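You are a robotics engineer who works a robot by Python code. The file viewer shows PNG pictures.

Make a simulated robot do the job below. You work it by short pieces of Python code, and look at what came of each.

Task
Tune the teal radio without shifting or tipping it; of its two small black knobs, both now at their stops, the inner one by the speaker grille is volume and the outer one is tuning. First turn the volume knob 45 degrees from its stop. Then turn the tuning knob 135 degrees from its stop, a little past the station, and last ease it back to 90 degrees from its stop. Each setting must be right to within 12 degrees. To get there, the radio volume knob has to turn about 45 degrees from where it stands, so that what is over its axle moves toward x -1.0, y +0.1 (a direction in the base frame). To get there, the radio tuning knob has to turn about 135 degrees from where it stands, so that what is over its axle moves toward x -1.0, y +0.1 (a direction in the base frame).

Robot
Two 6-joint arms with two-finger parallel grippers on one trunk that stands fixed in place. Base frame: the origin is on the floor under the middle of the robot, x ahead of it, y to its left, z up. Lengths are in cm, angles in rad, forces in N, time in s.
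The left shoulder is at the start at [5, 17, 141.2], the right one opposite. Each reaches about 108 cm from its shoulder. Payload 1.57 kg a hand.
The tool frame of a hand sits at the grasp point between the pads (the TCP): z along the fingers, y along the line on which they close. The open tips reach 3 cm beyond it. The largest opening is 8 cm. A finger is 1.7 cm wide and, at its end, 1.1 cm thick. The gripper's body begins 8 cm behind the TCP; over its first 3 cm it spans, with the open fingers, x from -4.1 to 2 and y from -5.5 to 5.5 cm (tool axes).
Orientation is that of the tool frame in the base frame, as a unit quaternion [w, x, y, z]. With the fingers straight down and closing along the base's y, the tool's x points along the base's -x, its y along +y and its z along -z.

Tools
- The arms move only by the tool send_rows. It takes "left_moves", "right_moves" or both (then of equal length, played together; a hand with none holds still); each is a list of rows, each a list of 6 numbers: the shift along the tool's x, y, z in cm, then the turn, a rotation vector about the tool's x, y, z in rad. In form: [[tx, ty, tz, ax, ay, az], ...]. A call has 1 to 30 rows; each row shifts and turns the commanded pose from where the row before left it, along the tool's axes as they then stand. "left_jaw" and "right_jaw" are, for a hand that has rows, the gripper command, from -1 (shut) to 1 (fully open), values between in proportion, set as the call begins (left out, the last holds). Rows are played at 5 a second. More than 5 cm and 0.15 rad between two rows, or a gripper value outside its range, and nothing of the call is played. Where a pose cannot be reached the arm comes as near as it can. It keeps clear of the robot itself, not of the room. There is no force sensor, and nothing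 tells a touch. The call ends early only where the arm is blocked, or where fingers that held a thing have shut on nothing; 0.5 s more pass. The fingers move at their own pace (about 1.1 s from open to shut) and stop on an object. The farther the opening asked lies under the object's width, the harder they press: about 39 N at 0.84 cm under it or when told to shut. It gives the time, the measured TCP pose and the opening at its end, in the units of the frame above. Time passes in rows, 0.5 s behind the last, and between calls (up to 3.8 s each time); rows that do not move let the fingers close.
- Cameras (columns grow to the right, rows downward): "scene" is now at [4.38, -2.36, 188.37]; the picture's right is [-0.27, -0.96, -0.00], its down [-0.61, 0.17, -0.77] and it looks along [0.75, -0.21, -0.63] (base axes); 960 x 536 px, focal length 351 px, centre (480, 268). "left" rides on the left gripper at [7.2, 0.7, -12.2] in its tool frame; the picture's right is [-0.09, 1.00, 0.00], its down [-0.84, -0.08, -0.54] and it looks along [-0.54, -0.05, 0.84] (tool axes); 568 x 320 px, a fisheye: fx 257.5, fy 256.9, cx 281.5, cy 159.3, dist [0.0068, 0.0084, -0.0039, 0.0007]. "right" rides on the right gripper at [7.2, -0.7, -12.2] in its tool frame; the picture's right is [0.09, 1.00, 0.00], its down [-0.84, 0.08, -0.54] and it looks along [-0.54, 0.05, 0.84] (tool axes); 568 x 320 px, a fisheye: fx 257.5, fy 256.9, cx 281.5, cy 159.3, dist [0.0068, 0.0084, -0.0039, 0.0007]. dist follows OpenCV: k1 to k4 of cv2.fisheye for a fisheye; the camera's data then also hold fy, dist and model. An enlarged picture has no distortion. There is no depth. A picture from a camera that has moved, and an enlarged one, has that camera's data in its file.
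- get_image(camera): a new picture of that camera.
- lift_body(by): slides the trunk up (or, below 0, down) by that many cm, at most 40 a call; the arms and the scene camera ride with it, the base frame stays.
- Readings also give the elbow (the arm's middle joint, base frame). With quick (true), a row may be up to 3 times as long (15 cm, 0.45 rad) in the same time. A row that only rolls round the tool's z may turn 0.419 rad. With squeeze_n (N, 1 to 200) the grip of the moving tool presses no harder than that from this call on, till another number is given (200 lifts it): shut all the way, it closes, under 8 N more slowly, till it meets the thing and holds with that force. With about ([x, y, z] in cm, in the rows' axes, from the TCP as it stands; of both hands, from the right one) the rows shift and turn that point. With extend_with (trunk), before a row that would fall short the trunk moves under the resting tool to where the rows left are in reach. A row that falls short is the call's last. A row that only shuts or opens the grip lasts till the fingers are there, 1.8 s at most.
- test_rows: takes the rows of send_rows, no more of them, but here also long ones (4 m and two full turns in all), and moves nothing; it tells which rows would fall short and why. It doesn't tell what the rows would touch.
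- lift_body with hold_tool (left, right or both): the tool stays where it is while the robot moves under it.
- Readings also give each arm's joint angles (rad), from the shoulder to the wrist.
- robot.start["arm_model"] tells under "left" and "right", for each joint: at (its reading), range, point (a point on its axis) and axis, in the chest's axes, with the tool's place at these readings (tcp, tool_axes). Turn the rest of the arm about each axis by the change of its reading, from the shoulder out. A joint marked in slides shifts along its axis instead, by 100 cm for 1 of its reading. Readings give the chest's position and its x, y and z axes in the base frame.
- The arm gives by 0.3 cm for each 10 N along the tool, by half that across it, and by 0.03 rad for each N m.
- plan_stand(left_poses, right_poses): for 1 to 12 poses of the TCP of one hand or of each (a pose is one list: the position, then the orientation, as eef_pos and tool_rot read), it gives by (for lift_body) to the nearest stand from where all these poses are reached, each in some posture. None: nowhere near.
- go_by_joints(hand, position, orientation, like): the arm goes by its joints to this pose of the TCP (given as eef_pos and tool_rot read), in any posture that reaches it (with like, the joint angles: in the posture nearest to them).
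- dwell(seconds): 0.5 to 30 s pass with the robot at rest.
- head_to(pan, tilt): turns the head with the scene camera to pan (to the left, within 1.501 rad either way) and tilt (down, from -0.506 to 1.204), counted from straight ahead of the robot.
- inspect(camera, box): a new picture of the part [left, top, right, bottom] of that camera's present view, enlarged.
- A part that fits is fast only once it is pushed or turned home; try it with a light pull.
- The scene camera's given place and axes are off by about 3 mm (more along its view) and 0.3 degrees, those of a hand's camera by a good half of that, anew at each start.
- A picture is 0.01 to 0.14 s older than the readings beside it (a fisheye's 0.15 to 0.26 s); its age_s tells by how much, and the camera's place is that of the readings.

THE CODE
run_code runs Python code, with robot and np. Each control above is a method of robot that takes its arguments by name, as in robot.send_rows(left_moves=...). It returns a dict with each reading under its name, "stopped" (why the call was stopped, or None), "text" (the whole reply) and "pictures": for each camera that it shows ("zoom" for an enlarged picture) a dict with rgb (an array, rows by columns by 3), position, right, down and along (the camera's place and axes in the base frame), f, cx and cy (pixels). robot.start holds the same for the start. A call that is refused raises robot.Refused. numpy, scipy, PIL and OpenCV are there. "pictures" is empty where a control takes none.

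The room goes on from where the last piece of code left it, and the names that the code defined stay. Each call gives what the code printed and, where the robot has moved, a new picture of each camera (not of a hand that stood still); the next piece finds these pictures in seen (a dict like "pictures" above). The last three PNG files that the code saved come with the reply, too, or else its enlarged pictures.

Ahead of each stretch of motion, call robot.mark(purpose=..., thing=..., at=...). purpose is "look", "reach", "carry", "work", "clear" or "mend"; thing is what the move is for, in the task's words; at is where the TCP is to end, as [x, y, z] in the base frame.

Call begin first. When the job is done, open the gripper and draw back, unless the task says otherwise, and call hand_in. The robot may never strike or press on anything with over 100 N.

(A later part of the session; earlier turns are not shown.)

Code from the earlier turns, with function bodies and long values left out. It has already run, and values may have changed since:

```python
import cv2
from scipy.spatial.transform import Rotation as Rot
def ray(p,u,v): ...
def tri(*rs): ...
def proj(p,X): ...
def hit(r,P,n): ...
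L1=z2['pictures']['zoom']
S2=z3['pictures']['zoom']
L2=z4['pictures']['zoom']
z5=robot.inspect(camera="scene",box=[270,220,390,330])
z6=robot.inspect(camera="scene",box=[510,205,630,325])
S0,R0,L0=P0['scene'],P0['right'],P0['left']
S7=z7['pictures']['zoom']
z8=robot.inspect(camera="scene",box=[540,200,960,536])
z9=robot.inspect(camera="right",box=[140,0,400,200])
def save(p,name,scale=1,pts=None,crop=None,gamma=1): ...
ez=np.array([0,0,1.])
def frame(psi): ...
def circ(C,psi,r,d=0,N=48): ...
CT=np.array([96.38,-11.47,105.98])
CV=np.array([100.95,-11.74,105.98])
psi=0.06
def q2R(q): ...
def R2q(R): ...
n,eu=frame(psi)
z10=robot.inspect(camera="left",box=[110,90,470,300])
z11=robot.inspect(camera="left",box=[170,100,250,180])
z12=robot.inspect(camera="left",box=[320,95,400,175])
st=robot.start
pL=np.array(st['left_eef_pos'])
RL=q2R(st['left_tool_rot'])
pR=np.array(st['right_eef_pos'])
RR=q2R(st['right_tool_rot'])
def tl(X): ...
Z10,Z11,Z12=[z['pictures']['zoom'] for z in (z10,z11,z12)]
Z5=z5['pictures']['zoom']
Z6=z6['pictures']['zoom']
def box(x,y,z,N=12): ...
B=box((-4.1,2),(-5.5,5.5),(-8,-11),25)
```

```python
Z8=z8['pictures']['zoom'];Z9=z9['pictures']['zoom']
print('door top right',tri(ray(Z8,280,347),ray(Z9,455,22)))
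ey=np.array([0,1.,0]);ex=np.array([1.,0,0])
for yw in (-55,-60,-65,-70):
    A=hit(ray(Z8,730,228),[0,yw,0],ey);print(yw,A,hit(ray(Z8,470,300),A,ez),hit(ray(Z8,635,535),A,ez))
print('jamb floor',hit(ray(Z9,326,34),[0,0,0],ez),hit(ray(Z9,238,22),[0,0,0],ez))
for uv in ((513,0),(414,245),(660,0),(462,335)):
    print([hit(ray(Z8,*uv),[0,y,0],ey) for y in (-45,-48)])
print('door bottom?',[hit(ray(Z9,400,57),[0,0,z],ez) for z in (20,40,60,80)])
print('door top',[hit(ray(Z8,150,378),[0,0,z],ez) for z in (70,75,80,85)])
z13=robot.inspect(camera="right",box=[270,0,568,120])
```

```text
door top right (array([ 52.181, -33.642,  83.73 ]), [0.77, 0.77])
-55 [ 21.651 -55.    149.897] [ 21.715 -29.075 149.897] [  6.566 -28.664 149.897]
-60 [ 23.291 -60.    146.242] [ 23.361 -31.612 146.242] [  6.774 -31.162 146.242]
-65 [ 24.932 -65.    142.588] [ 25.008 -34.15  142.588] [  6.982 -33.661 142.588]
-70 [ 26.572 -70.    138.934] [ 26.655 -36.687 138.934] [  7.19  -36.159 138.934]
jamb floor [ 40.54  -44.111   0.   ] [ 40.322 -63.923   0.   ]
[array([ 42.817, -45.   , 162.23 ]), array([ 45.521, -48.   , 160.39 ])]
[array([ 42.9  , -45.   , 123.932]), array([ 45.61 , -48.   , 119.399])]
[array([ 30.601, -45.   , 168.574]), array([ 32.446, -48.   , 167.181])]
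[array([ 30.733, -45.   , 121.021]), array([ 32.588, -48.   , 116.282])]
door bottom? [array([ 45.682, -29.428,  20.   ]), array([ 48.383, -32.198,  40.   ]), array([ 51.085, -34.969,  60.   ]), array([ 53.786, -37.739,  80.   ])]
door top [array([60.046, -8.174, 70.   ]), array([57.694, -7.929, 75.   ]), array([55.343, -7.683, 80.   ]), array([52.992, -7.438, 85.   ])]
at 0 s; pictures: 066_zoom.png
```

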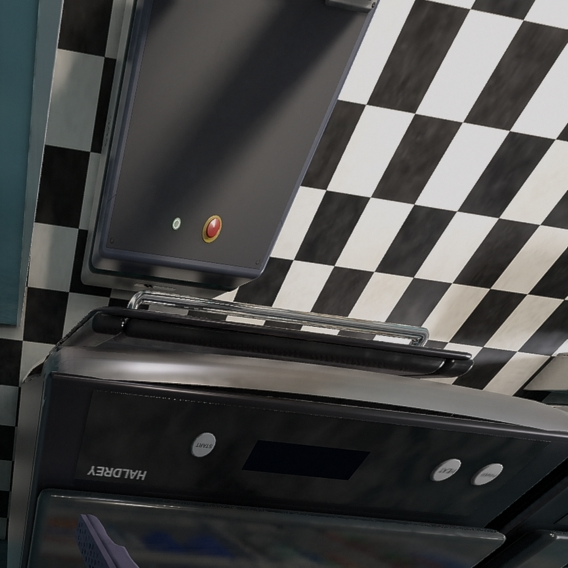

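```python
from scipy.optimize import least_squares
from scipy.spatial.transform import Slerp
SH=np.array([5.06,17.05])
def grasp_pose(G,alpha,zw,r=87.0,g=(0.2,0,2.5),psi_=None):
    n,eu=frame(psi if psi_ is None else psi_)
    a=np.radians(alpha);xa=np.cos(a)*ez-np.sin(a)*eu
    def mk(v):
        w=n+v[0]*eu+v[1]*ez;w/=np.linalg.norm(w)
        z=-w;y=np.cross(z,xa);y/=np.linalg.norm(y);x=np.cross(y,z)
        R=np.stack([x,y,z],1);p=G-R@np.array(g);return p,R
    def f(v):
        p,R=mk(v);W=p-22*R[:,2];return [np.linalg.norm(W[:2]-SH)-r,W[2]-zw]
    return mk(least_squares(f,[-.3,.1]).x)
def to_rows(p,R,poses):
    rows=[]
    for p2,R2 in poses:
        rows.append([float(v) for v in np.r_[R.T@(p2-p),Rot.from_matrix(R.T@R2).as_rotvec()]]);p,R=p2,R2
    return rows
def wpath(p,R,p2,R2,N,ease=True):
    W,W2=p-22*R[:,2],p2-22*R2[:,2];s=Slerp([0,1],Rot.from_matrix([R,R2]));out=[]
    for t in np.linspace(0,1,N+1)[1:]:
        if ease:t=min(1,0.5*t+0.5*(3*t*t-2*t**3))
        Rt=s(t).as_matrix();out.append((W+t*(W2-W)+22*Rt[:,2],Rt))
    return out
def show(r):
    p=np.array(r['left_eef_pos']);R=q2R(r['left_tool_rot']);W=p-22*R[:,2]
    print('stopped',r['stopped'],'t',r['time_s'],'p',p,'W',W,'r',np.linalg.norm(W[:2]-SH).round(2),'w',r['left_width'],'q',r['left_joint angles'])
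    return p,R
for a in (54,76,99):
    p,R=grasp_pose(CV-0.3*n,a,108.5);print(a,p,p-22*R[:,2],np.degrees(np.arcsin(R[:,1]@n)),np.degrees(np.arccos(-R[:,2]@n)))
for a in (-35,0,35,70,100):
    p,R=grasp_pose(CT-0.4*n,a,108.5);print(a,p,p-22*R[:,2],np.degrees(np.arcsin(R[:,1]@n)),np.degrees(np.arccos(-R[:,2]@n)))
_,R1=grasp_pose(CV-0.3*n,54,108.5)
W0=pL-22*RL[:,2];W1=np.array([81.5,16.5,W0[2]])
lrows=to_rows(pL,RL,wpath(pL,RL,W1+22*R1[:,2],R1,16))
rrows=to_rows(pR,RR,wpath(pR,RR,np.array([45.3,-30,pR[2]]),RR,16))
print(np.linalg.norm(np.array(lrows)[:,:3],axis=1).max(),np.linalg.norm(np.array(lrows)[:,3:],axis=1).max(),W1+25*R1[:,2])
print(robot.test_rows(left_moves=lrows,right_moves=rrows)['text'])
print('shelf edge',[hit(ray(S0,400,188),[x,0,0],ex) for x in (95,100,105,110)])
print('wall corner',hit(ray(S0,535,220),[0,-65,0],ey))
```

```text
54 [100.13   -9.668 106.13 ] [ 91.818  10.563 108.5  ] -10.563352024572906 26.45721900889774
76 [100.162  -9.662 106.198] [ 91.818  10.563 108.5  ] -0.21781950705496736 26.499290398642824
99 [100.166  -9.67  106.276] [ 91.818  10.563 108.5  ] 10.610459385754899 26.456827907650695
-35 [ 95.802  -9.426 106.089] [ 91.919  12.094 108.5  ] -14.802296441348677 15.019652333734527
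0 [ 95.9    -9.404 106.059] [ 91.919  12.094 108.5  ] -13.928270534987814 15.290059561803139
35 [ 96.001  -9.389 106.091] [ 91.919  12.094 108.5  ] -8.08438151706808 15.500681234672518
70 [ 96.069  -9.386 106.179] [ 91.919  12.094 108.5  ] 0.8759324755359688 15.57184804447757
100 [ 96.077  -9.394 106.273] [ 91.919  12.094 108.5  ] 8.417568112097891 15.494033968345803
2.683066797384233 0.13519223566391358 [ 90.946  -6.489 138.427]
every row is in reach
shelf edge [array([ 95.   ,  -4.92 , 144.581]), array([100.   ,  -5.061, 142.165]), array([105.   ,  -5.202, 139.749]), array([110.   ,  -5.343, 137.333])]
wall corner [133.515 -65.    101.786]
at 0 s; pictures: scene
```

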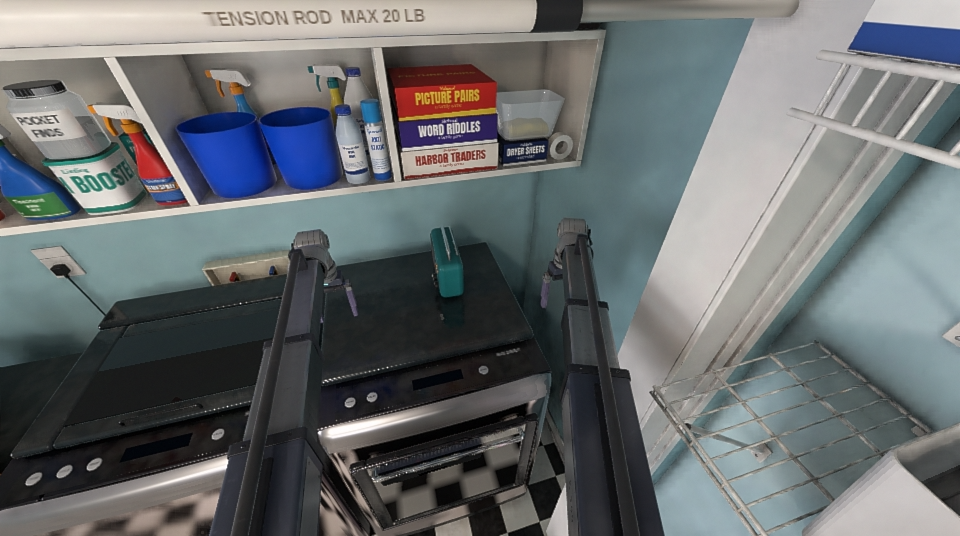

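```python
robot.mark(purpose="reach",thing="radio volume knob",at=[float(v) for v in W1+22*R1[:,2]])
r=robot.send_rows(left_moves=lrows,right_moves=rrows,left_jaw=0.0)
p,R=show(r);print(r['text'])
LOG=[r]
```

```text
stopped None t 4.6 p [ 89.61  -3.77 138.74] W [ 81.317  16.474 141.068] r 76.26 w 4.03 q [-0.005, 0.0, 0.157, 0.204, 1.457, -1.178, 0.689]
time_s: 4.6
left_eef_pos: [89.61, -3.77, 138.74]
left_tool_rot: [0.086, 0.368, -0.646, 0.663]
left_width: 4.03
left_joint angles: [-0.005, 0.0, 0.157, 0.204, 1.457, -1.178, 0.689]
left_elbow: [71.37, 16.66, 141.2]
right_eef_pos: [45.24, -30.0, 119.07]
right_tool_rot: [0.0, 0.0, 1.0, 0.0]
right_width: 8.02
right_joint angles: [0.314, 0.0, 0.002, 0.021, 0.0, -1.573, -0.314]
right_elbow: [35.63, -27.06, 141.12]
left joints allow a turn about the tool's z of: [3.665, -2.269]
right joints allow a turn about the tool's z of: [3.316, -2.618]
trunk travel left (down, up): [-91.7, 5.3]
chest position: [0.12, 0.02, 141.23]
chest axes: [[1.0, 0.0, -0.0005], [0.0, 1.0, 0.0002], [0.0005, -0.0002, 1.0]]
head pan, tilt: [-0.272, 0.686]
at 5 s; pictures: scene, right, left
```

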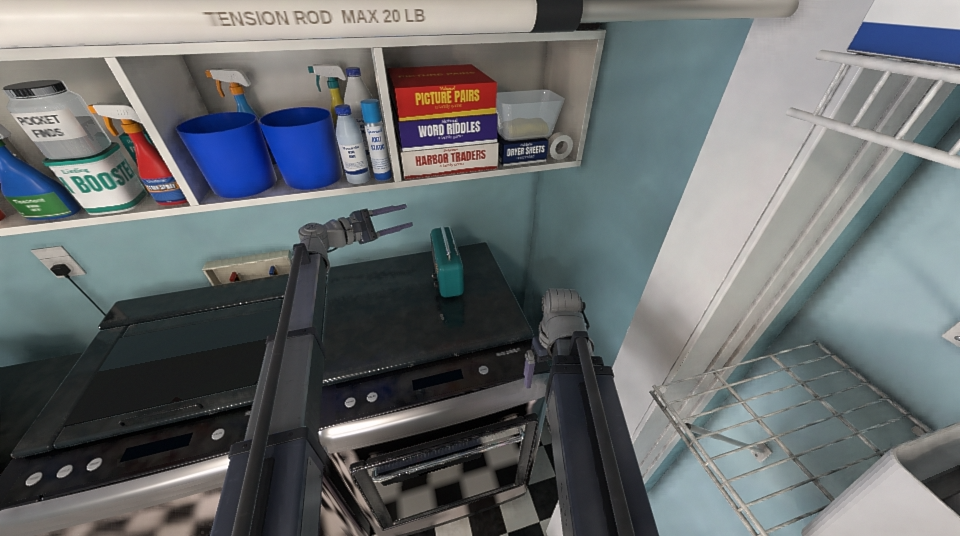

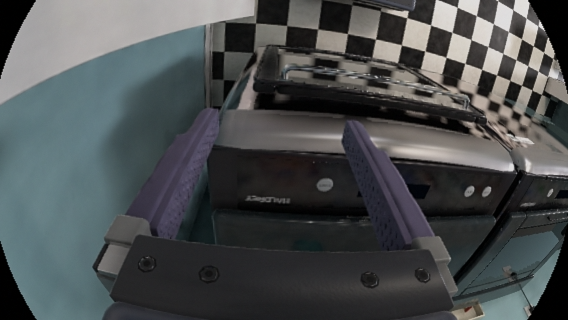

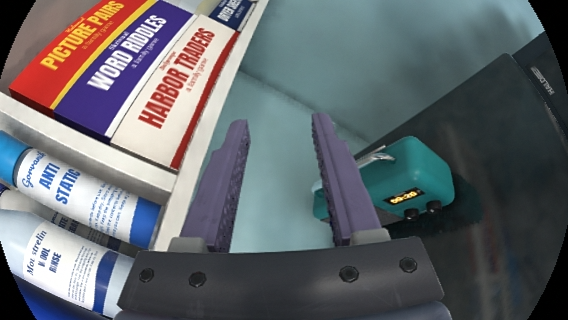

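```python
def zoom(cam,box):
    return robot.inspect(camera=cam,box=[float(b) for b in box])['pictures']['zoom']
SE1=dict(seen)
ZA=zoom('right',[230,30,400,200]);ZB=zoom('left',[390,185,460,245]);ZC=zoom('scene',[290,190,420,270])
Rn=seen['right']
print('btn',tri(ray(S7,486,255),ray(R0,439,68),ray(Rn,324,184)))
print('door tr',tri(ray(Z8,280,347),ray(Z9,455,22),ray(Rn,256,88)))
Z13=z13['pictures']['zoom']
print('handle end',tri(ray(Z13,136,294),ray(Rn,285,68),ray(S7,553,357)))
```

```text
btn (array([ 64.638, -20.601,  96.533]), [0.35, 0.26, 0.35])
door tr (array([ 52.355, -33.88 ,  84.055]), [0.92, 0.73, 0.56])
handle end (array([ 48.965, -29.034,  83.578]), [0.57, 0.52, 1.02])
at 5 s; pictures: 071_zoom.png, 072_zoom.png, 073_zoom.png
```

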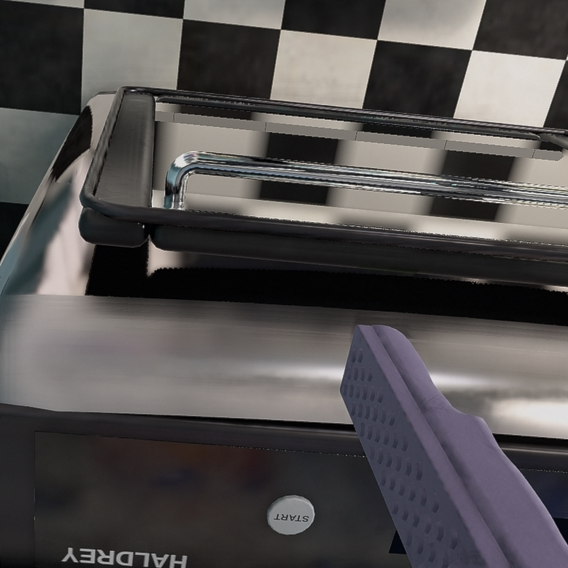

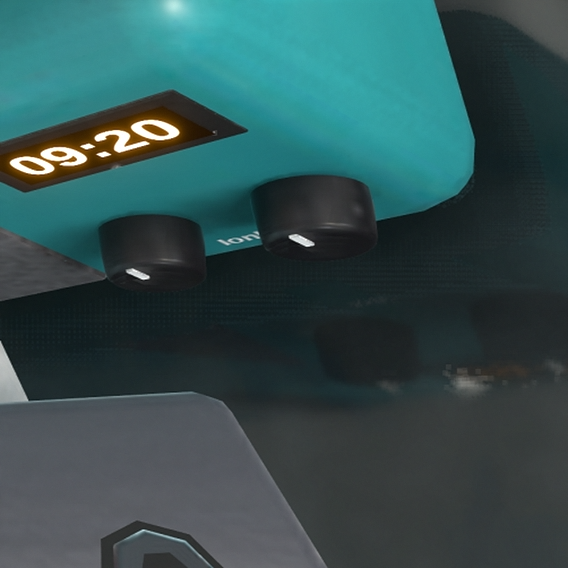

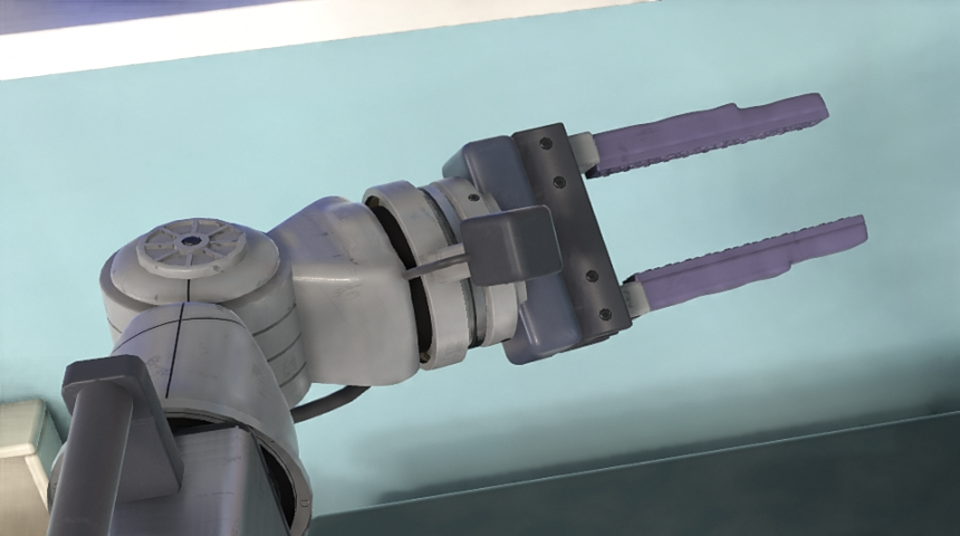

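```python
def plane(p,a,b):
    o,d1=ray(p,*a);_,d2=ray(p,*b);nn=np.cross(d1,d2);return o,nn/np.linalg.norm(nn)
o,nn=plane(Z13,(150,296),(420,331))
for uv in ((200,163),(380,178),(560,195)): print(hit(ray(ZA,*uv),o,nn))
o,nn=plane(S7,(310,437),(540,369))
for uv in ((200,163),(380,178),(560,195)): print(hit(ray(ZA,*uv),o,nn))
print('tun mark',tri(ray(S2,417,308),ray(L2,267,233),ray(ZB,301,240)))
print('vol mark in',tri(ray(S2,402,229),ray(L2,382,378),ray(ZB,144,279)))
```

```text
[ 48.393 -27.59   82.387]
[ 48.307 -15.908  82.088]
[48.287 -3.93  82.049]
[ 47.807 -27.771  85.171]
[ 47.613 -16.917  85.432]
[47.647 -5.613 85.143]
tun mark (array([ 96.63 , -11.577, 106.72 ]), [0.21, 0.02, 0.22])
vol mark in (array([101.233, -11.837, 106.306]), [0.25, 0.05, 0.26])
at 5 s; pictures: none, as the robot has not moved
```

```python
robot.mark(purpose="reach",thing="radio volume knob",at=[float(p[0]),float(p[1]),float(p[2]-32.5)])
r=robot.lift_body(by=-32.5)
p,R=show(r);print(r['text']);LOG.append(r)
```

```text
stopped None t 8.6 p [ 89.45  -3.64 106.2 ] W [ 81.134  16.592 108.542] r 76.08 w 4.03 q [-0.007, 0.0, 0.159, 0.204, 1.456, -1.176, 0.691]
time_s: 8.6
left_eef_pos: [89.45, -3.64, 106.2]
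left_tool_rot: [0.086, 0.369, -0.646, 0.663]
left_width: 4.03
left_joint angles: [-0.007, 0.0, 0.159, 0.204, 1.456, -1.176, 0.691]
left_elbow: [71.21, 16.42, 108.86]
right_eef_pos: [45.25, -30.17, 86.52]
right_tool_rot: [0.0, 0.0, 1.0, 0.0]
right_width: 8.02
right_joint angles: [0.314, 0.0, 0.002, 0.021, 0.0, -1.573, -0.314]
right_elbow: [35.81, -27.1, 108.7]
trunk travel left (down, up): [-59.2, 37.8]
chest position: [0.08, -0.07, 108.64]
chest axes: [[1.0, 0.0, -0.0006], [0.0, 1.0, 0.0002], [0.0006, -0.0002, 1.0]]
head pan, tilt: [-0.272, 0.686]
at 9 s; pictures: scene, right, left
```

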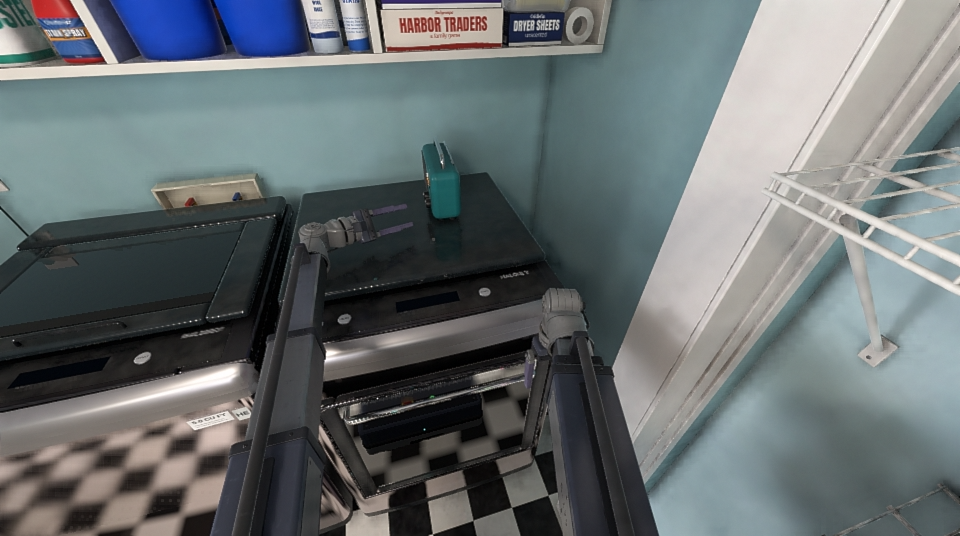

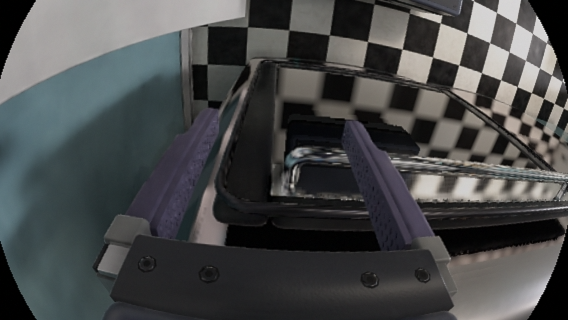

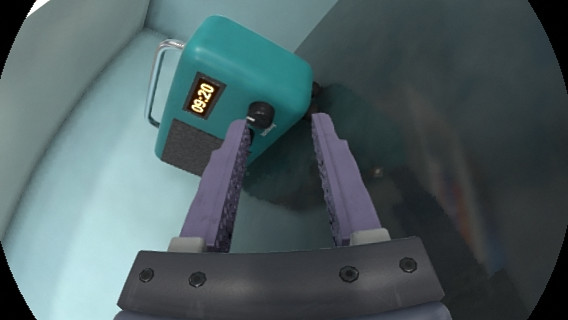

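```python
SE2=dict(seen)
H2=zoom('left',[175,55,295,175]);F2=zoom('left',[225,95,335,205]);SC2=zoom('scene',[395,135,485,225])
for z in (H2,F2,SC2):print({a:b for a,b in z.items() if a!='rgb'})
```

```text
{'position': array([ 79.42,   4.57, 111.38]), 'right': array([-0.52 , -0.116, -0.847]), 'down': array([ 0.439,  0.814, -0.381]), 'along': array([ 0.733, -0.569, -0.372]), 'f': 1088.7, 'cx': 506.8, 'cy': 497.0, 'age_s': 0.16}
{'position': array([ 79.42,   4.57, 111.38]), 'right': array([-0.52 , -0.116, -0.847]), 'down': array([ 0.439,  0.814, -0.381]), 'along': array([ 0.733, -0.569, -0.372]), 'f': 1282.7, 'cx': 292.1, 'cy': 333.2, 'age_s': 0.16}
{'position': array([  4.32,  -2.33, 155.89]), 'right': array([-0.268, -0.963, -0.   ]), 'down': array([-0.61 ,  0.17 , -0.774]), 'along': array([ 0.746, -0.208, -0.633]), 'f': 2090.3, 'cx': 718.2, 'cy': 792.1, 'age_s': 0.023}
at 9 s; pictures: 076_zoom.png, 077_zoom.png, 078_zoom.png
```

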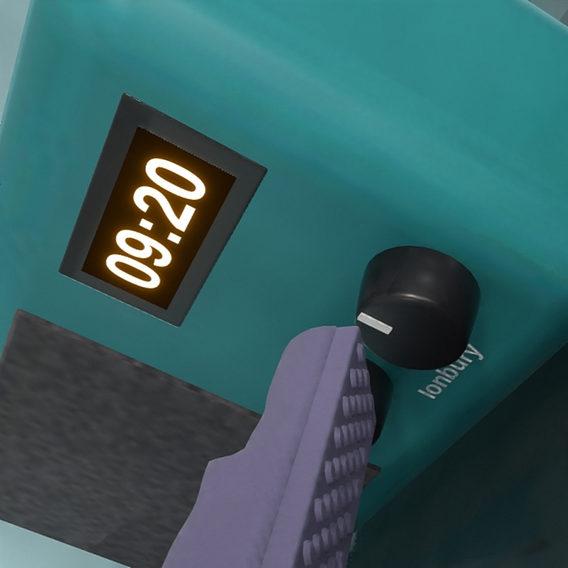

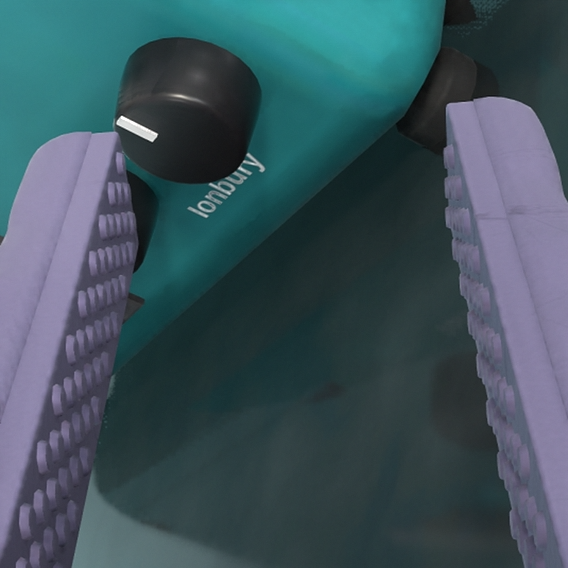

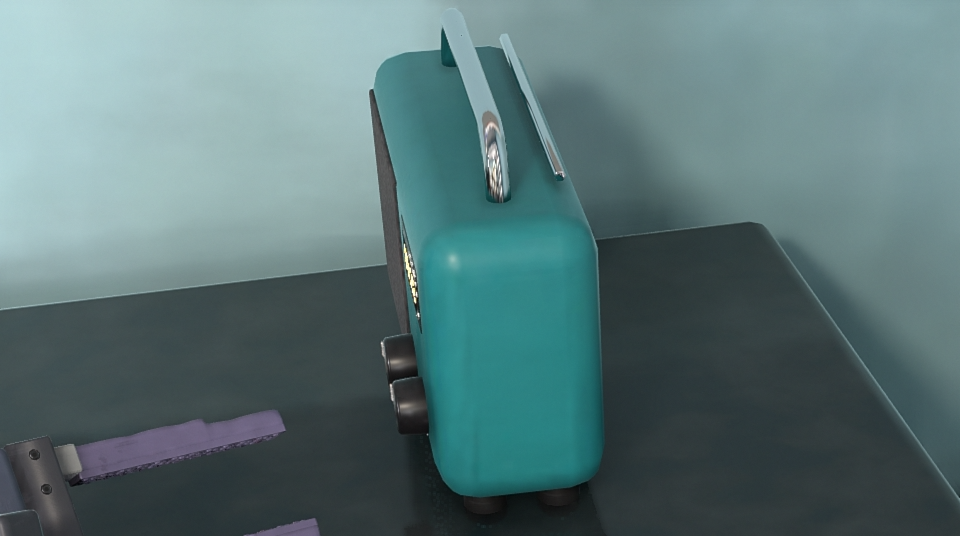

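```python
print('tun mark',tri(ray(S2,417,308),ray(L2,267,233),ray(ZB,301,240),ray(F2,137,129),ray(SC2,392,393)))
ZW=108.56
pc=np.array([89.55,-3.72,0]);Rc=R1.copy();pc[2]=ZW+22*Rc[2,2]
pt,Rt=grasp_pose(CV+2.7*n,54,ZW)
rows=to_rows(pc,Rc,wpath(pc,Rc,pt,Rt,8))
print(robot.test_rows(left_moves=rows)['text'])
robot.mark(purpose="reach",thing="radio volume knob",at=[float(v) for v in pt])
r=robot.send_rows(left_moves=rows);p,R=show(r);LOG.append(r);pc,Rc=pt,Rt
print('cmd',pc,Rot.from_matrix(Rc.T@R).as_rotvec())
H3=zoom('left',[170,20,340,190]);F3=zoom('left',[225,45,335,155]);SC3=zoom('scene',[375,150,465,240])
```

```text
tun mark (array([ 96.698, -11.625, 106.489]), [0.2, 0.14, 0.28, 0.11, 0.23])
every row is in reach
stopped None t 10.6 p [100.29  -6.65 106.16] W [ 91.979  13.581 108.535] r 86.99 w 4.03 q [-0.04, 0.0, 0.232, 0.237, 1.45, -1.145, 0.696]
cmd [100.309  -6.674 106.136] [ 0.001  0.002 -0.005]
at 11 s; pictures: scene, left, 081_zoom.png, 082_zoom.png, 083_zoom.png
```

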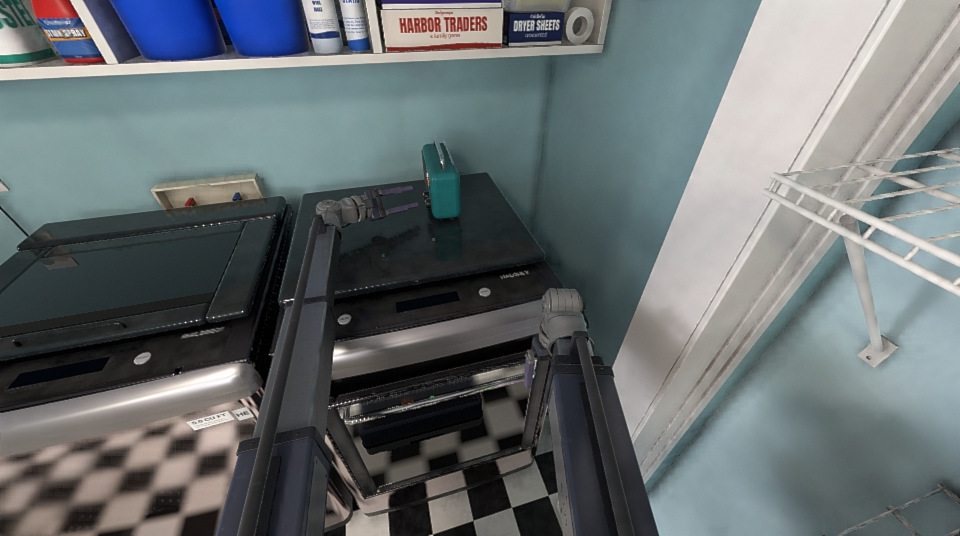

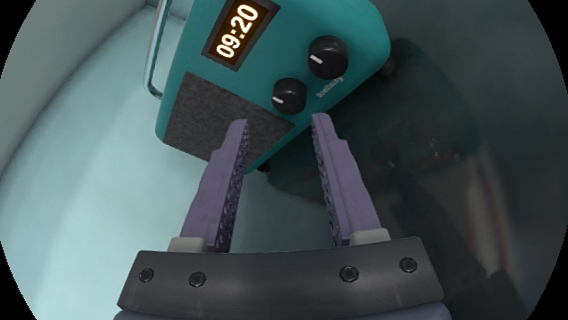

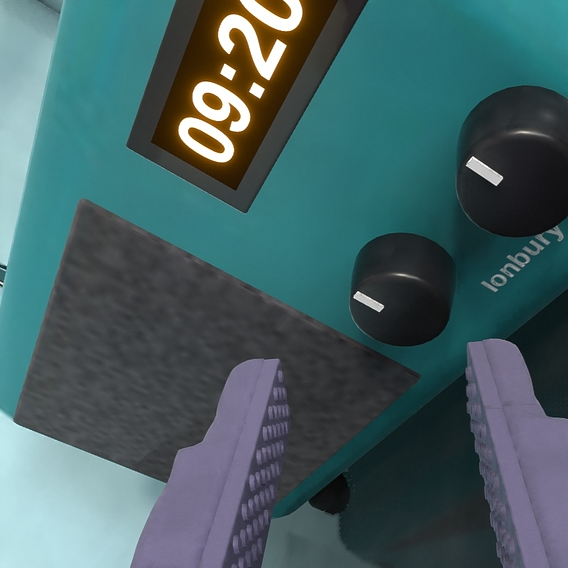

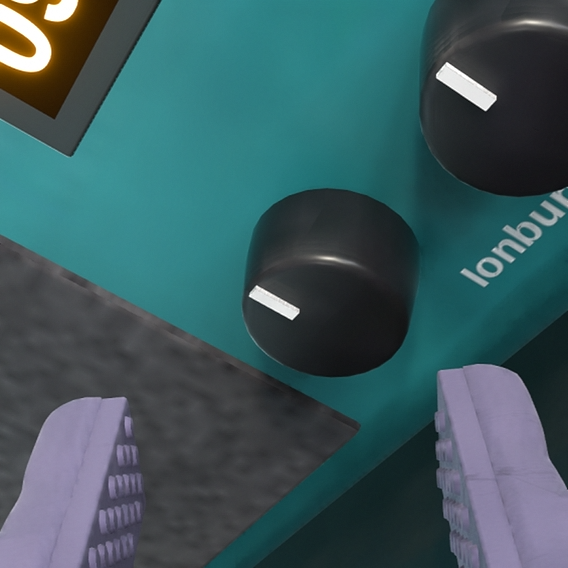

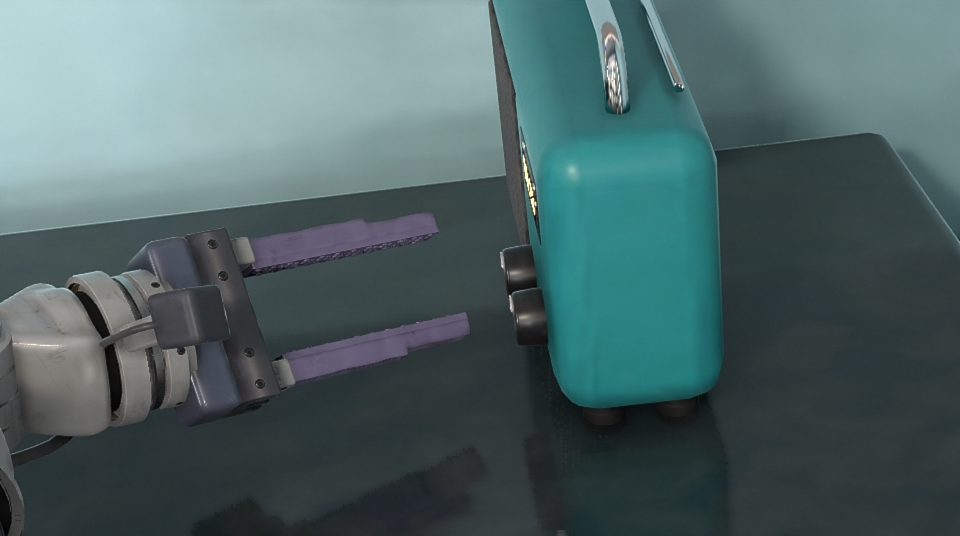

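```python
SE3=dict(seen)
K3=zoom('left',[262,28,358,124]);D3=zoom('left',[195,0,290,85]);SD3=zoom('scene',[398,172,448,222])
```

```text
at 11 s; pictures: 085_zoom.png, 086_zoom.png, 087_zoom.png
```

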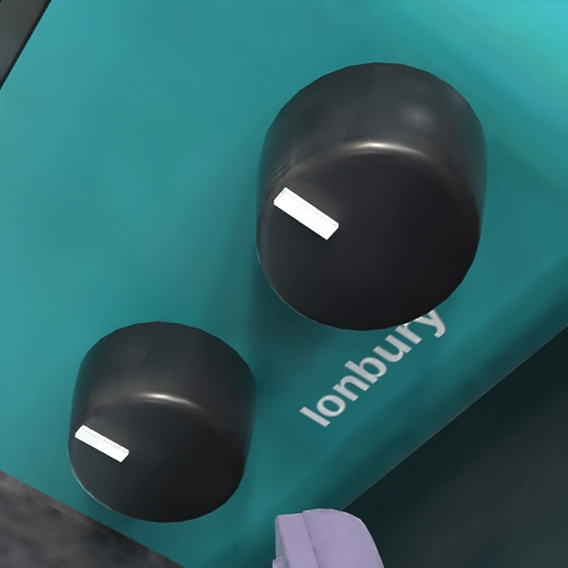

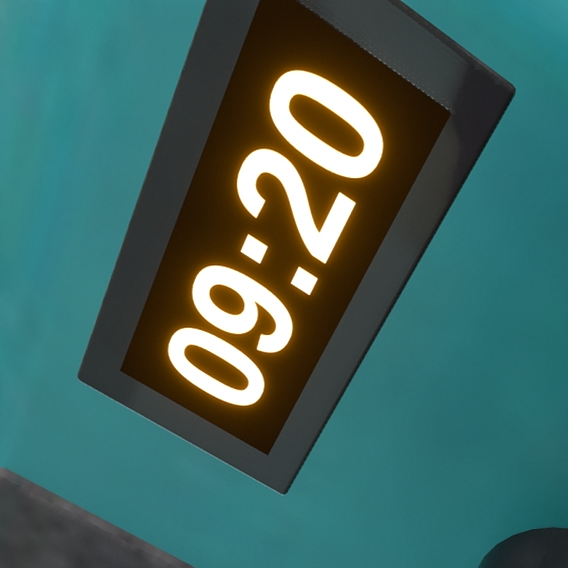

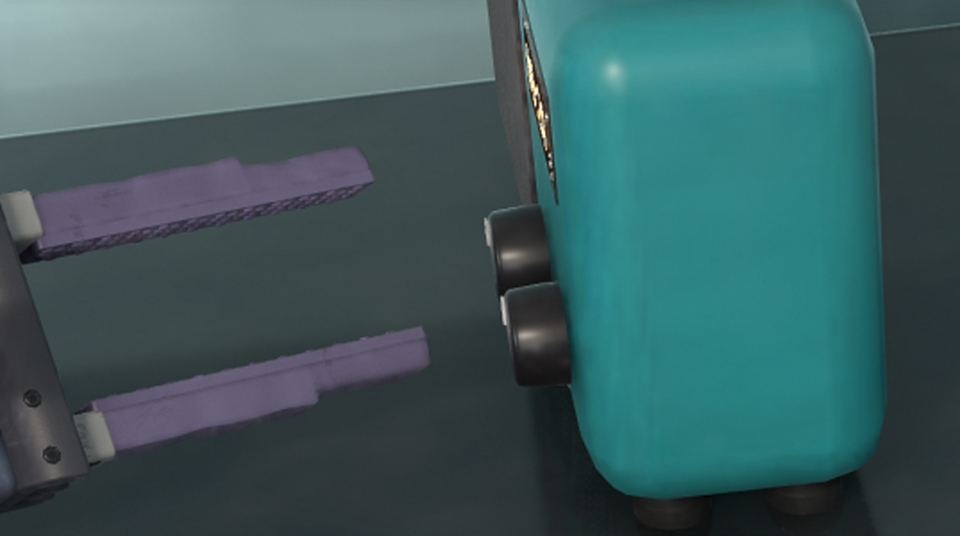

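```python
def camR(p): 
    M=np.stack([p['right'],p['down'],p['along']],1);U,_,Vt=np.linalg.svd(M);return U@Vt
rd=[st]+LOG;hv=[L0,ZB,H2,H3]
Ms=[q2R(a['left_tool_rot']).T@camR(b) for a,b in zip(rd,hv)];ts=[q2R(a['left_tool_rot']).T@(b['position']-np.array(a['left_eef_pos'])) for a,b in zip(rd,hv)]
Mn=Rot.from_matrix(Ms).mean().as_matrix();tn=np.mean(ts,0);print(tn,np.std(ts,0))
def toolpose(p):
    R=camR(p)@Mn.T;return p['position']-R@tn,R
def pj(p,c): c=np.atleast_2d(c);return np.stack([p['cx']+p['f']*c[:,0]/c[:,2],p['cy']+p['f']*c[:,1]/c[:,2]],1)
def markc(p,uv,rad=45):
    im=p['rgb'].astype(int);m=(im.min(2)>165).astype(np.uint8)
    nl,lab,stt,cen=cv2.connectedComponentsWithStats(m);return cen[lab[uv[1],uv[0]]] if lab[uv[1],uv[0]] else np.array(uv,float)
def knob_edge(p,uv,rmax,N=60):
    # boundary from the neutral dark knob to teal
    im=cv2.GaussianBlur(p['rgb'].astype(np.float32),(0,0),0.8);out=[]
    for a in np.linspace(0,2*np.pi,N,endpoint=False):
        rr=np.arange(rmax*0.35,rmax,0.5);xs=uv[0]+rr*np.cos(a);ys=uv[1]+rr*np.sin(a)
        s=cv2.remap(im,xs[None].astype(np.float32),ys[None].astype(np.float32),cv2.INTER_LINEAR)[0]
        t=s[:,1]-s[:,0];i=np.argmax(t>22)
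        if t[i]<=22 or i<12 or i>len(rr)-10 or s[i-12:i-3,0].max()>95: continue
        th=(t[i+7]+t[i-9])/2;j=i-9+np.argmax(t[i-9:]>th);f=(th-t[j-1])/(t[j]-t[j-1]+1e-9)
        out.append([xs[j-1]+f*(xs[j]-xs[j-1]),ys[j-1]+f*(ys[j]-ys[j-1])])
    return np.array(out)
obs=[] # (kind, view, pic, name, uv, sigma)
def add(k,v,p,s,**kw):
    for nm,uv in kw.items():
        if nm in('mT','mV') and k=='h': uv=markc(p,uv)
        obs.append((k,v,p,nm,np.array(uv,float),s))
add('h',3,D3,1.5,A=(120,371),B=(268,455),C=(451,111),A2=(78,377),B2=(286,494),C2=(516,89))
add('h',2,H2,1.5,A=(81,271),B=(167,310),C=(237,177),D=(138,126),A2=(59,271),B2=(180,327),C2=(267,169),D2=(124,94),gD=(18,310),gC=(380,471),mT=(375,324))
add('h',3,H3,1.5,A=(151,142),B=(236,191),gD=(81,199),gA=(13,421),gC=(420,377))
add('h',1,ZB,2,C2=(248,131),D2=(175,90),B2=(25,192),mT=(301,240),mV=(138,274))
add('h',0,L1,1,D2=(317,100),C2=(339,77),B2=(365,110),A2=(347,132))
add('h',0,L2,2,C2=(14,351),C=(17,399),mT=(267,233))
add('h',3,K3,1,mT=(306,213),mV=(102,444));add('h',2,F2,1,mT=(137,129))
add('s',0,S2,2,mT=(417,308),mV=(401,218));add('s',3,SD3,2,mT=(504,310),mV=(488,232))
add('h',0,Z11,2.5,tL=(349,179),tLb=(385,320));add('h',0,Z12,2.5,tR=(153,148),tRb=(144,298))
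add('h',3,F3,1.5,tL=(125,398),tLb=(144,497),tR=(439,371))
add('s',3,SD3,2,tL=(373,179),tR=(421,327));add('s',1,ZC,2,tL=(829,113),tR=(862,214),s1=(545,143),s2=(559,182),s3=(591,276),s4=(605,314))
add('s',3,SC3,1.5,s1=(212,244),s2=(223,276),s3=(249,353),s4=(260,384))
add('h',0,Z10,1.5,s1=(79,380),s2=(155,376),s3=(349,366),s4=(434,362))
sil=[(3,K3,0,knob_edge(K3,(371,197),165)),(3,K3,1,knob_edge(K3,(162,422),125)),(2,F2,0,knob_edge(F2,(188,110),95)),(0,L2,0,knob_edge(L2,(246,200),115)),(0,L2,1,knob_edge(L2,(345,355),105))]
print([len(s[3]) for s in sil])
par=dict(O=[96.6,-13.1,105.7],psi=[0.06],sp=[4.57],kn=[1.33,1.22,1.45],mk=[0.8,1.5],disp=[0,4.5,4.5,7,0.1],bez=[-.5,5,4,7.5,.1],gr=[7,17,-3,8,.1],tip=[.85,.05,3.0],scr=[2,3.3,1.8,-9],hc=[0]*6,sc=[0]*6,vn=[0]*24,sn=[0]*12)
keys=list(par);sizes=[len(par[k]) for k in keys]
def unpack(x): return dict(zip(keys,np.split(x,np.cumsum(sizes)[:-1])))
def feat(P,nm):
    if nm=='mT':return np.array([0,P['mk'][1],P['mk'][0]])
    if nm=='mV':return np.array([P['sp'][0],P['mk'][1],P['mk'][0]])
    q=P['gr'] if nm[0]=='g' else P['bez'] if nm[-1]=='2' else P['disp'];c=nm.strip('g2')
    return np.array([q[1] if c in'AB' else q[0],q[4],q[3] if c in 'AD' else q[2]])
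def tfeat(P,nm,w):
    if nm[0]=='t':return np.array([P['tip'][0]*(-1 if nm[-1]=='b' else 1),(w/2+P['tip'][1])*(-1 if nm[1]=='L' else 1),P['tip'][2]])
    s=P['scr'];return np.array([s[0],[-s[1],-s[2],s[2],s[1]][int(nm[1])-1],s[3]])
tt=np.linspace(0,2*np.pi,72,endpoint=False)
def knobpts(P,k):
    r0,r1,L=P['kn'];return np.vstack([np.stack([k*P['sp'][0]+r*np.cos(tt),0*tt+d,r*np.sin(tt)],1) for r,d in((r0,0),(r1,L-.12),(r1-.04,L-.035),(r1-.12,L))])
from scipy.spatial import ConvexHull
def sd(uv,pts):
    eq=ConvexHull(uv).equations;return (pts@eq[:,:2].T+eq[:,2]).max(1)
rv=lambda v:Rot.from_rotvec(v).as_matrix()
def radR(ps): n_,e_=frame(ps);return np.stack([e_,n_,ez],1)
TP=[toolpose(h) for h in hv];WID=[8.01,4.03,4.03,4.03]
def res(x,dbg=False):
    P=unpack(x);out=[];Rr=radR(P['psi'][0]);M=Mn@rv(P['hc'][3:]);t=tn+P['hc'][:3]
    T=[(a+P['vn'][6*i:6*i+3],b@rv(P['vn'][6*i+3:6*i+6])) for i,(a,b) in enumerate(TP)]
    for k,v,p,nm,uv,s in obs:
        X=T[v][0]+T[v][1]@tfeat(P,nm,WID[v]) if nm[0] in 'ts' else P['O']+Rr@feat(P,nm)
        if k=='h':c=M.T@(T[v][1].T@(X-T[v][0])-t)
        else:c=(camR(p)@rv(P['sc'][3:])).T@(X-p['position']-P['sc'][:3]-P['sn'][3*v:3*v+3])
        e=pj(p,c)[0]-uv;out+=list(e/s)
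        if dbg and np.abs(e).max()>2.5:print(k,v,nm,e)
    for v,p,k,pts in sil:
        X=P['O']+knobpts(P,k)@Rr.T;c=((X-T[v][0])@T[v][1]-t)@M;e=sd(pj(p,c),pts);out+=list(e/2.)
        if dbg:print('sil',v,k,np.median(np.abs(e)))
    out+=list(P['hc']/np.r_[[.17]*3,[.003]*3])+list(P['sc']/np.r_[[.4]*3,[.005]*3])+list(P['vn']/np.tile(np.r_[[.07]*3,[.002]*3],4))+list(P['sn']/.07)
    out+=list((P['tip']-[.85,.03,3.0])/[.04,.05,.06])+[(P['scr'][0]-2)/.1]
    return np.array(out)
x0=np.concatenate([np.array(par[k],float) for k in keys])
sol=least_squares(res,x0,loss='soft_l1',x_scale='jac');P=unpack(sol.x);res(sol.x,True)
sg=unpack(np.sqrt(np.diag(np.linalg.inv(sol.jac.T@sol.jac))))
for k in keys:print(k,P[k],'+-',sg[k] if len(sg[k])<7 else '')
```

```text
[  7.247   0.639 -12.127] [0.029 0.06  0.172]
[59, 59, 50, 59, 48]
h 1 D2 [-3.439 -0.357]
h 0 C [-1.234 -4.6  ]
h 0 tRb [ 1.43 -5.22]
h 3 tLb [0.333 6.778]
sil 3 0 1.210254806474211
sil 3 1 0.3416779067528779
sil 2 0 0.6601973641504912
sil 0 0 0.7816460487692325
sil 0 1 0.8674718342780778
O [ 97.03  -13.817 105.31 ] +- [0.088 0.086 0.059]
psi [0.059] +- [0.003]
sp [4.7] +- [0.02]
kn [1.307 1.314 1.556] +- [0.009 0.007 0.014]
mk [0.884 1.694] +- [0.011 0.02 ]
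disp [-0.411  5.121  4.8    6.993  0.081] +- [0.038 0.054 0.022 0.029 0.052]
bez [-0.982  5.661  4.319  7.466  0.003] +- [0.026 0.042 0.021 0.03  0.037]
gr [ 7.982 21.113 -2.693  8.085  0.076] +- [0.195 0.354 0.092 0.045 0.158]
tip [0.814 0.087 2.995] +- [0.015 0.014 0.051]
scr [ 1.924  3.369  1.844 -8.918] +- [0.062 0.033 0.023 0.067]
hc [ 0.063  0.126  0.044 -0.002 -0.001 -0.001] +- [0.043 0.02  0.066 0.002 0.001 0.001]
sc [ 0.01  -0.031  0.03   0.001  0.005  0.   ] +- [0.305 0.306 0.249 0.002 0.003 0.003]
vn [-0.008 -0.032 -0.03  -0.001 -0.001  0.     0.097 -0.05   0.063  0.002
  0.     0.001  0.013  0.087 -0.01   0.001 -0.    -0.001 -0.129  0.017
 -0.01  -0.001  0.001  0.   ] +- 
sn [ 0.005 -0.006  0.007  0.001  0.029 -0.002  0.     0.     0.    -0.006
 -0.023 -0.004] +-
at 11 s; pictures: none, as the robot has not moved
```

```python
print(np.array(ts))
for a,b in zip(rd[1:],(SE1,SE2,SE3)):
    print(a['left_eef_pos'], b['left']['position'], a['pictures'].get('left',{}).get('position'), [np.round(v,2) for v in toolpose(b['left'])[0]])
print([h['position'] for h in hv])
def hproj(p,X,P,T=None):
    T=T or toolpose(p);M=Mn@rv(P['hc'][3:]);t=tn+P['hc'][:3];return pj(p,((np.atleast_2d(X)-T[0])@T[1]-t)@M)
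def sproj(p,X,P):
    return pj(p,(np.atleast_2d(X)-p['position']-P['sc'][:3])@(camR(p)@rv(P['sc'][3:])))
X=P['O']+np.vstack([knobpts(P,0),knobpts(P,1)])@radR(P['psi'][0]).T
T3=(TP[3][0]+P['vn'][18:21],TP[3][1]@rv(P['vn'][21:24]))
save(K3,'a.png',1.7,hproj(K3,X,P,T3),None,0.7);save(SD3,'b.png',3,sproj(SD3,X,P),(340,130,640,420),.7);save(S2,'c.png',3,sproj(S2,X,P),(340,160,560,400),.7)
```

```text
[[  7.21    0.654 -12.219]
 [  7.23    0.73  -12.35 ]
 [  7.284   0.577 -11.893]
 [  7.266   0.594 -12.047]]
[89.61, -3.77, 138.74] [ 79.36   4.87 143.8 ] None [np.float64(89.48), np.float64(-3.56), np.float64(138.66)]
[89.45, -3.64, 106.2] [ 79.42   4.57 111.38] None [np.float64(89.56), np.float64(-3.86), np.float64(106.26)]
[100.29, -6.65, 106.16] [ 90.21   1.7  111.35] None [np.float64(100.34), np.float64(-6.72), np.float64(106.19)]
[array([ 72.2 ,  17.66, 131.34]), array([ 79.36,   4.87, 143.8 ]), array([ 79.42,   4.57, 111.38]), array([ 90.21,   1.7 , 111.35])]
at 11 s; pictures: a.png, b.png, c.png
```

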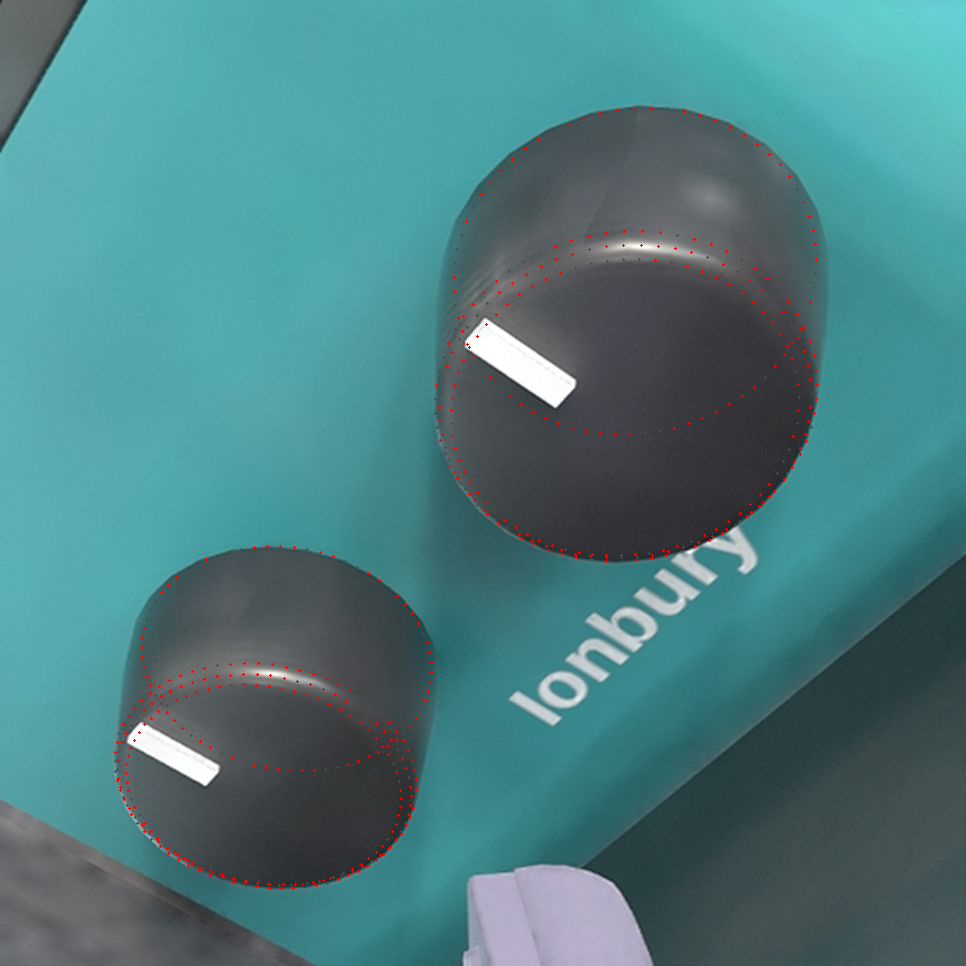

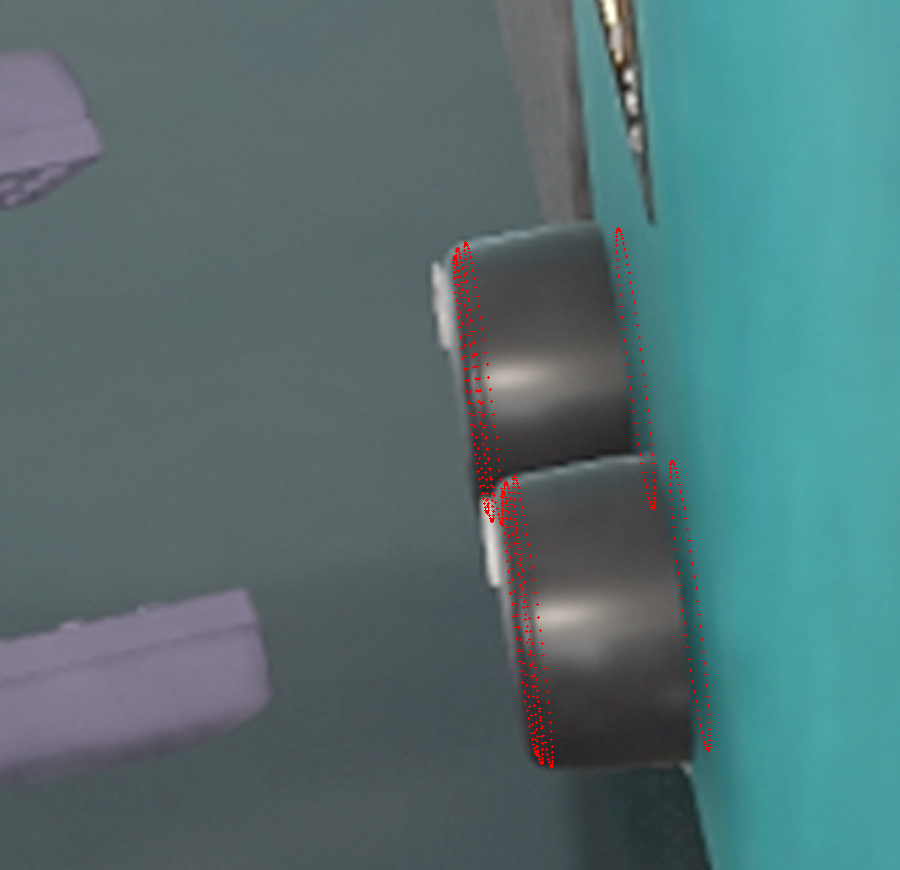

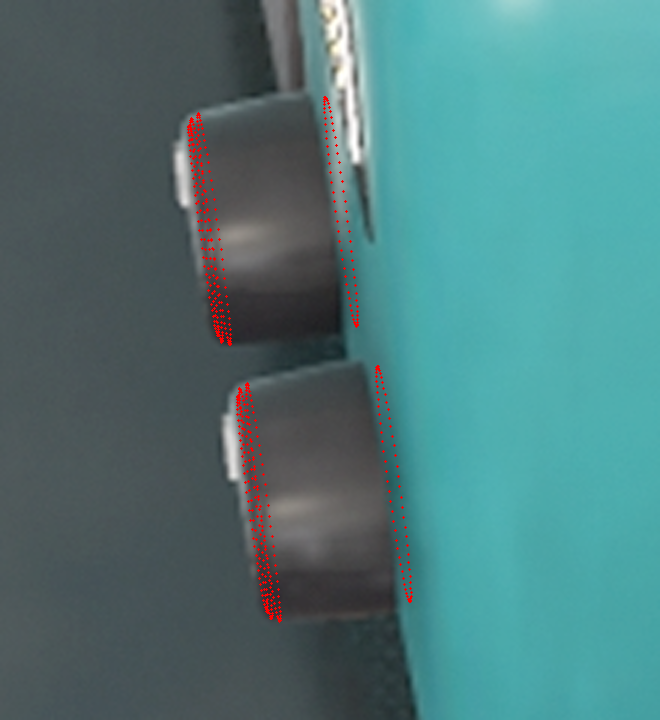

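```python
tn=ts[0].copy();Mn=Ms[0].copy();TP=[toolpose(h) for h in hv]
ssil=[(3,SD3,0,np.array([(520,474),(640,455),(680,764),(550,768),(512,640),(522,720),(678,620),(690,720)])/3+[340,130]),
(3,SD3,1,np.array([(470,238),(585,222),(462,380),(470,450),(618,330)])/3+[340,130]),
(0,S2,0,np.array([(250,379),(350,363),(383,616),(280,620),(242,520),(250,580),(381,490)])/3+[340,160]),
(0,S2,1,np.array([(205,107),(300,94),(330,338),(230,344),(196,240),(205,305),(327,210)])/3+[340,160])]
def res2(x,dbg=False):
    P=unpack(x);out=list(res(x,dbg));Rr=radR(P['psi'][0])
    for v,p,k,pts in ssil:
        e=sd(sproj(p,P['O']+knobpts(P,k)@Rr.T-P['sn'][3*v:3*v+3],P),pts-1/3);out+=list(e/1.)
        if dbg:print('ssil',e)
    return np.array(out)
sol=least_squares(res2,sol.x,loss='soft_l1',x_scale='jac');P=unpack(sol.x);res2(sol.x,True)
sg=unpack(np.sqrt(np.diag(np.linalg.inv(sol.jac.T@sol.jac))))
for k in keys:print(k,P[k],'+-',sg[k] if len(sg[k])<7 else '')
print('tool now',TP[3][0],'cmd',pc,Rot.from_matrix(Rc.T@TP[3][1]).as_rotvec())
```

```text
h 1 D2 [-3.136  0.022]
h 0 C [-1.215 -4.655]
s 0 mT [-2.613  0.134]
h 0 tRb [ 1.447 -5.205]
h 3 tLb [0.291 6.696]
sil 3 0 1.0645619421260335
sil 3 1 0.4532471759779355
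sil 2 0 0.34645618592583105
sil 0 0 0.5170463078920875
sil 0 1 0.5394070652433811
ssil [-0.104  1.976  3.709  0.957 -1.14  -0.59  -2.786 -1.982]
ssil [ 0.461  1.854 -0.709 -0.22  -3.152]
ssil [ 0.762  1.248  3.442  0.23  -0.196  0.147 -1.862]
ssil [ 1.076  0.938  2.895  0.611 -0.608 -0.382 -2.659]
O [ 96.982 -13.78  105.333] +- [0.082 0.084 0.057]
psi [0.063] +- [0.003]
sp [4.705] +- [0.019]
kn [1.325 1.315 1.519] +- [0.009 0.007 0.014]
mk [0.878 1.649] +- [0.011 0.018]
disp [-0.412  5.125  4.792  6.984  0.049] +- [0.038 0.054 0.02  0.027 0.051]
bez [-0.979  5.673  4.311  7.458 -0.036] +- [0.025 0.041 0.019 0.028 0.035]
gr [ 7.976 21.167 -2.688  8.077  0.062] +- [0.198 0.36  0.093 0.045 0.161]
tip [0.815 0.093 2.973] +- [0.015 0.014 0.057]
scr [ 1.897  3.382  1.851 -8.956] +- [0.065 0.034 0.024 0.07 ]
hc [ 0.092  0.117  0.074 -0.002 -0.     0.   ] +- [0.044 0.02  0.069 0.002 0.001 0.001]
sc [-0.027 -0.233  0.186 -0.     0.004 -0.001] +- [0.284 0.312 0.243 0.002 0.003 0.002]
vn [ 0.01  -0.041 -0.023 -0.    -0.003  0.001  0.078 -0.058  0.047  0.002
  0.     0.001  0.003  0.109 -0.01   0.    -0.    -0.001 -0.157  0.03
 -0.013 -0.     0.001  0.   ] +- 
sn [ 0.014 -0.043  0.015 -0.002  0.045 -0.002 -0.    -0.     0.    -0.013
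 -0.007 -0.008] +- 
tool now [100.358  -6.797 106.199] cmd [100.309  -6.674 106.136] [-0.    -0.001 -0.004]
at 11 s; pictures: none, as the robot has not moved
```

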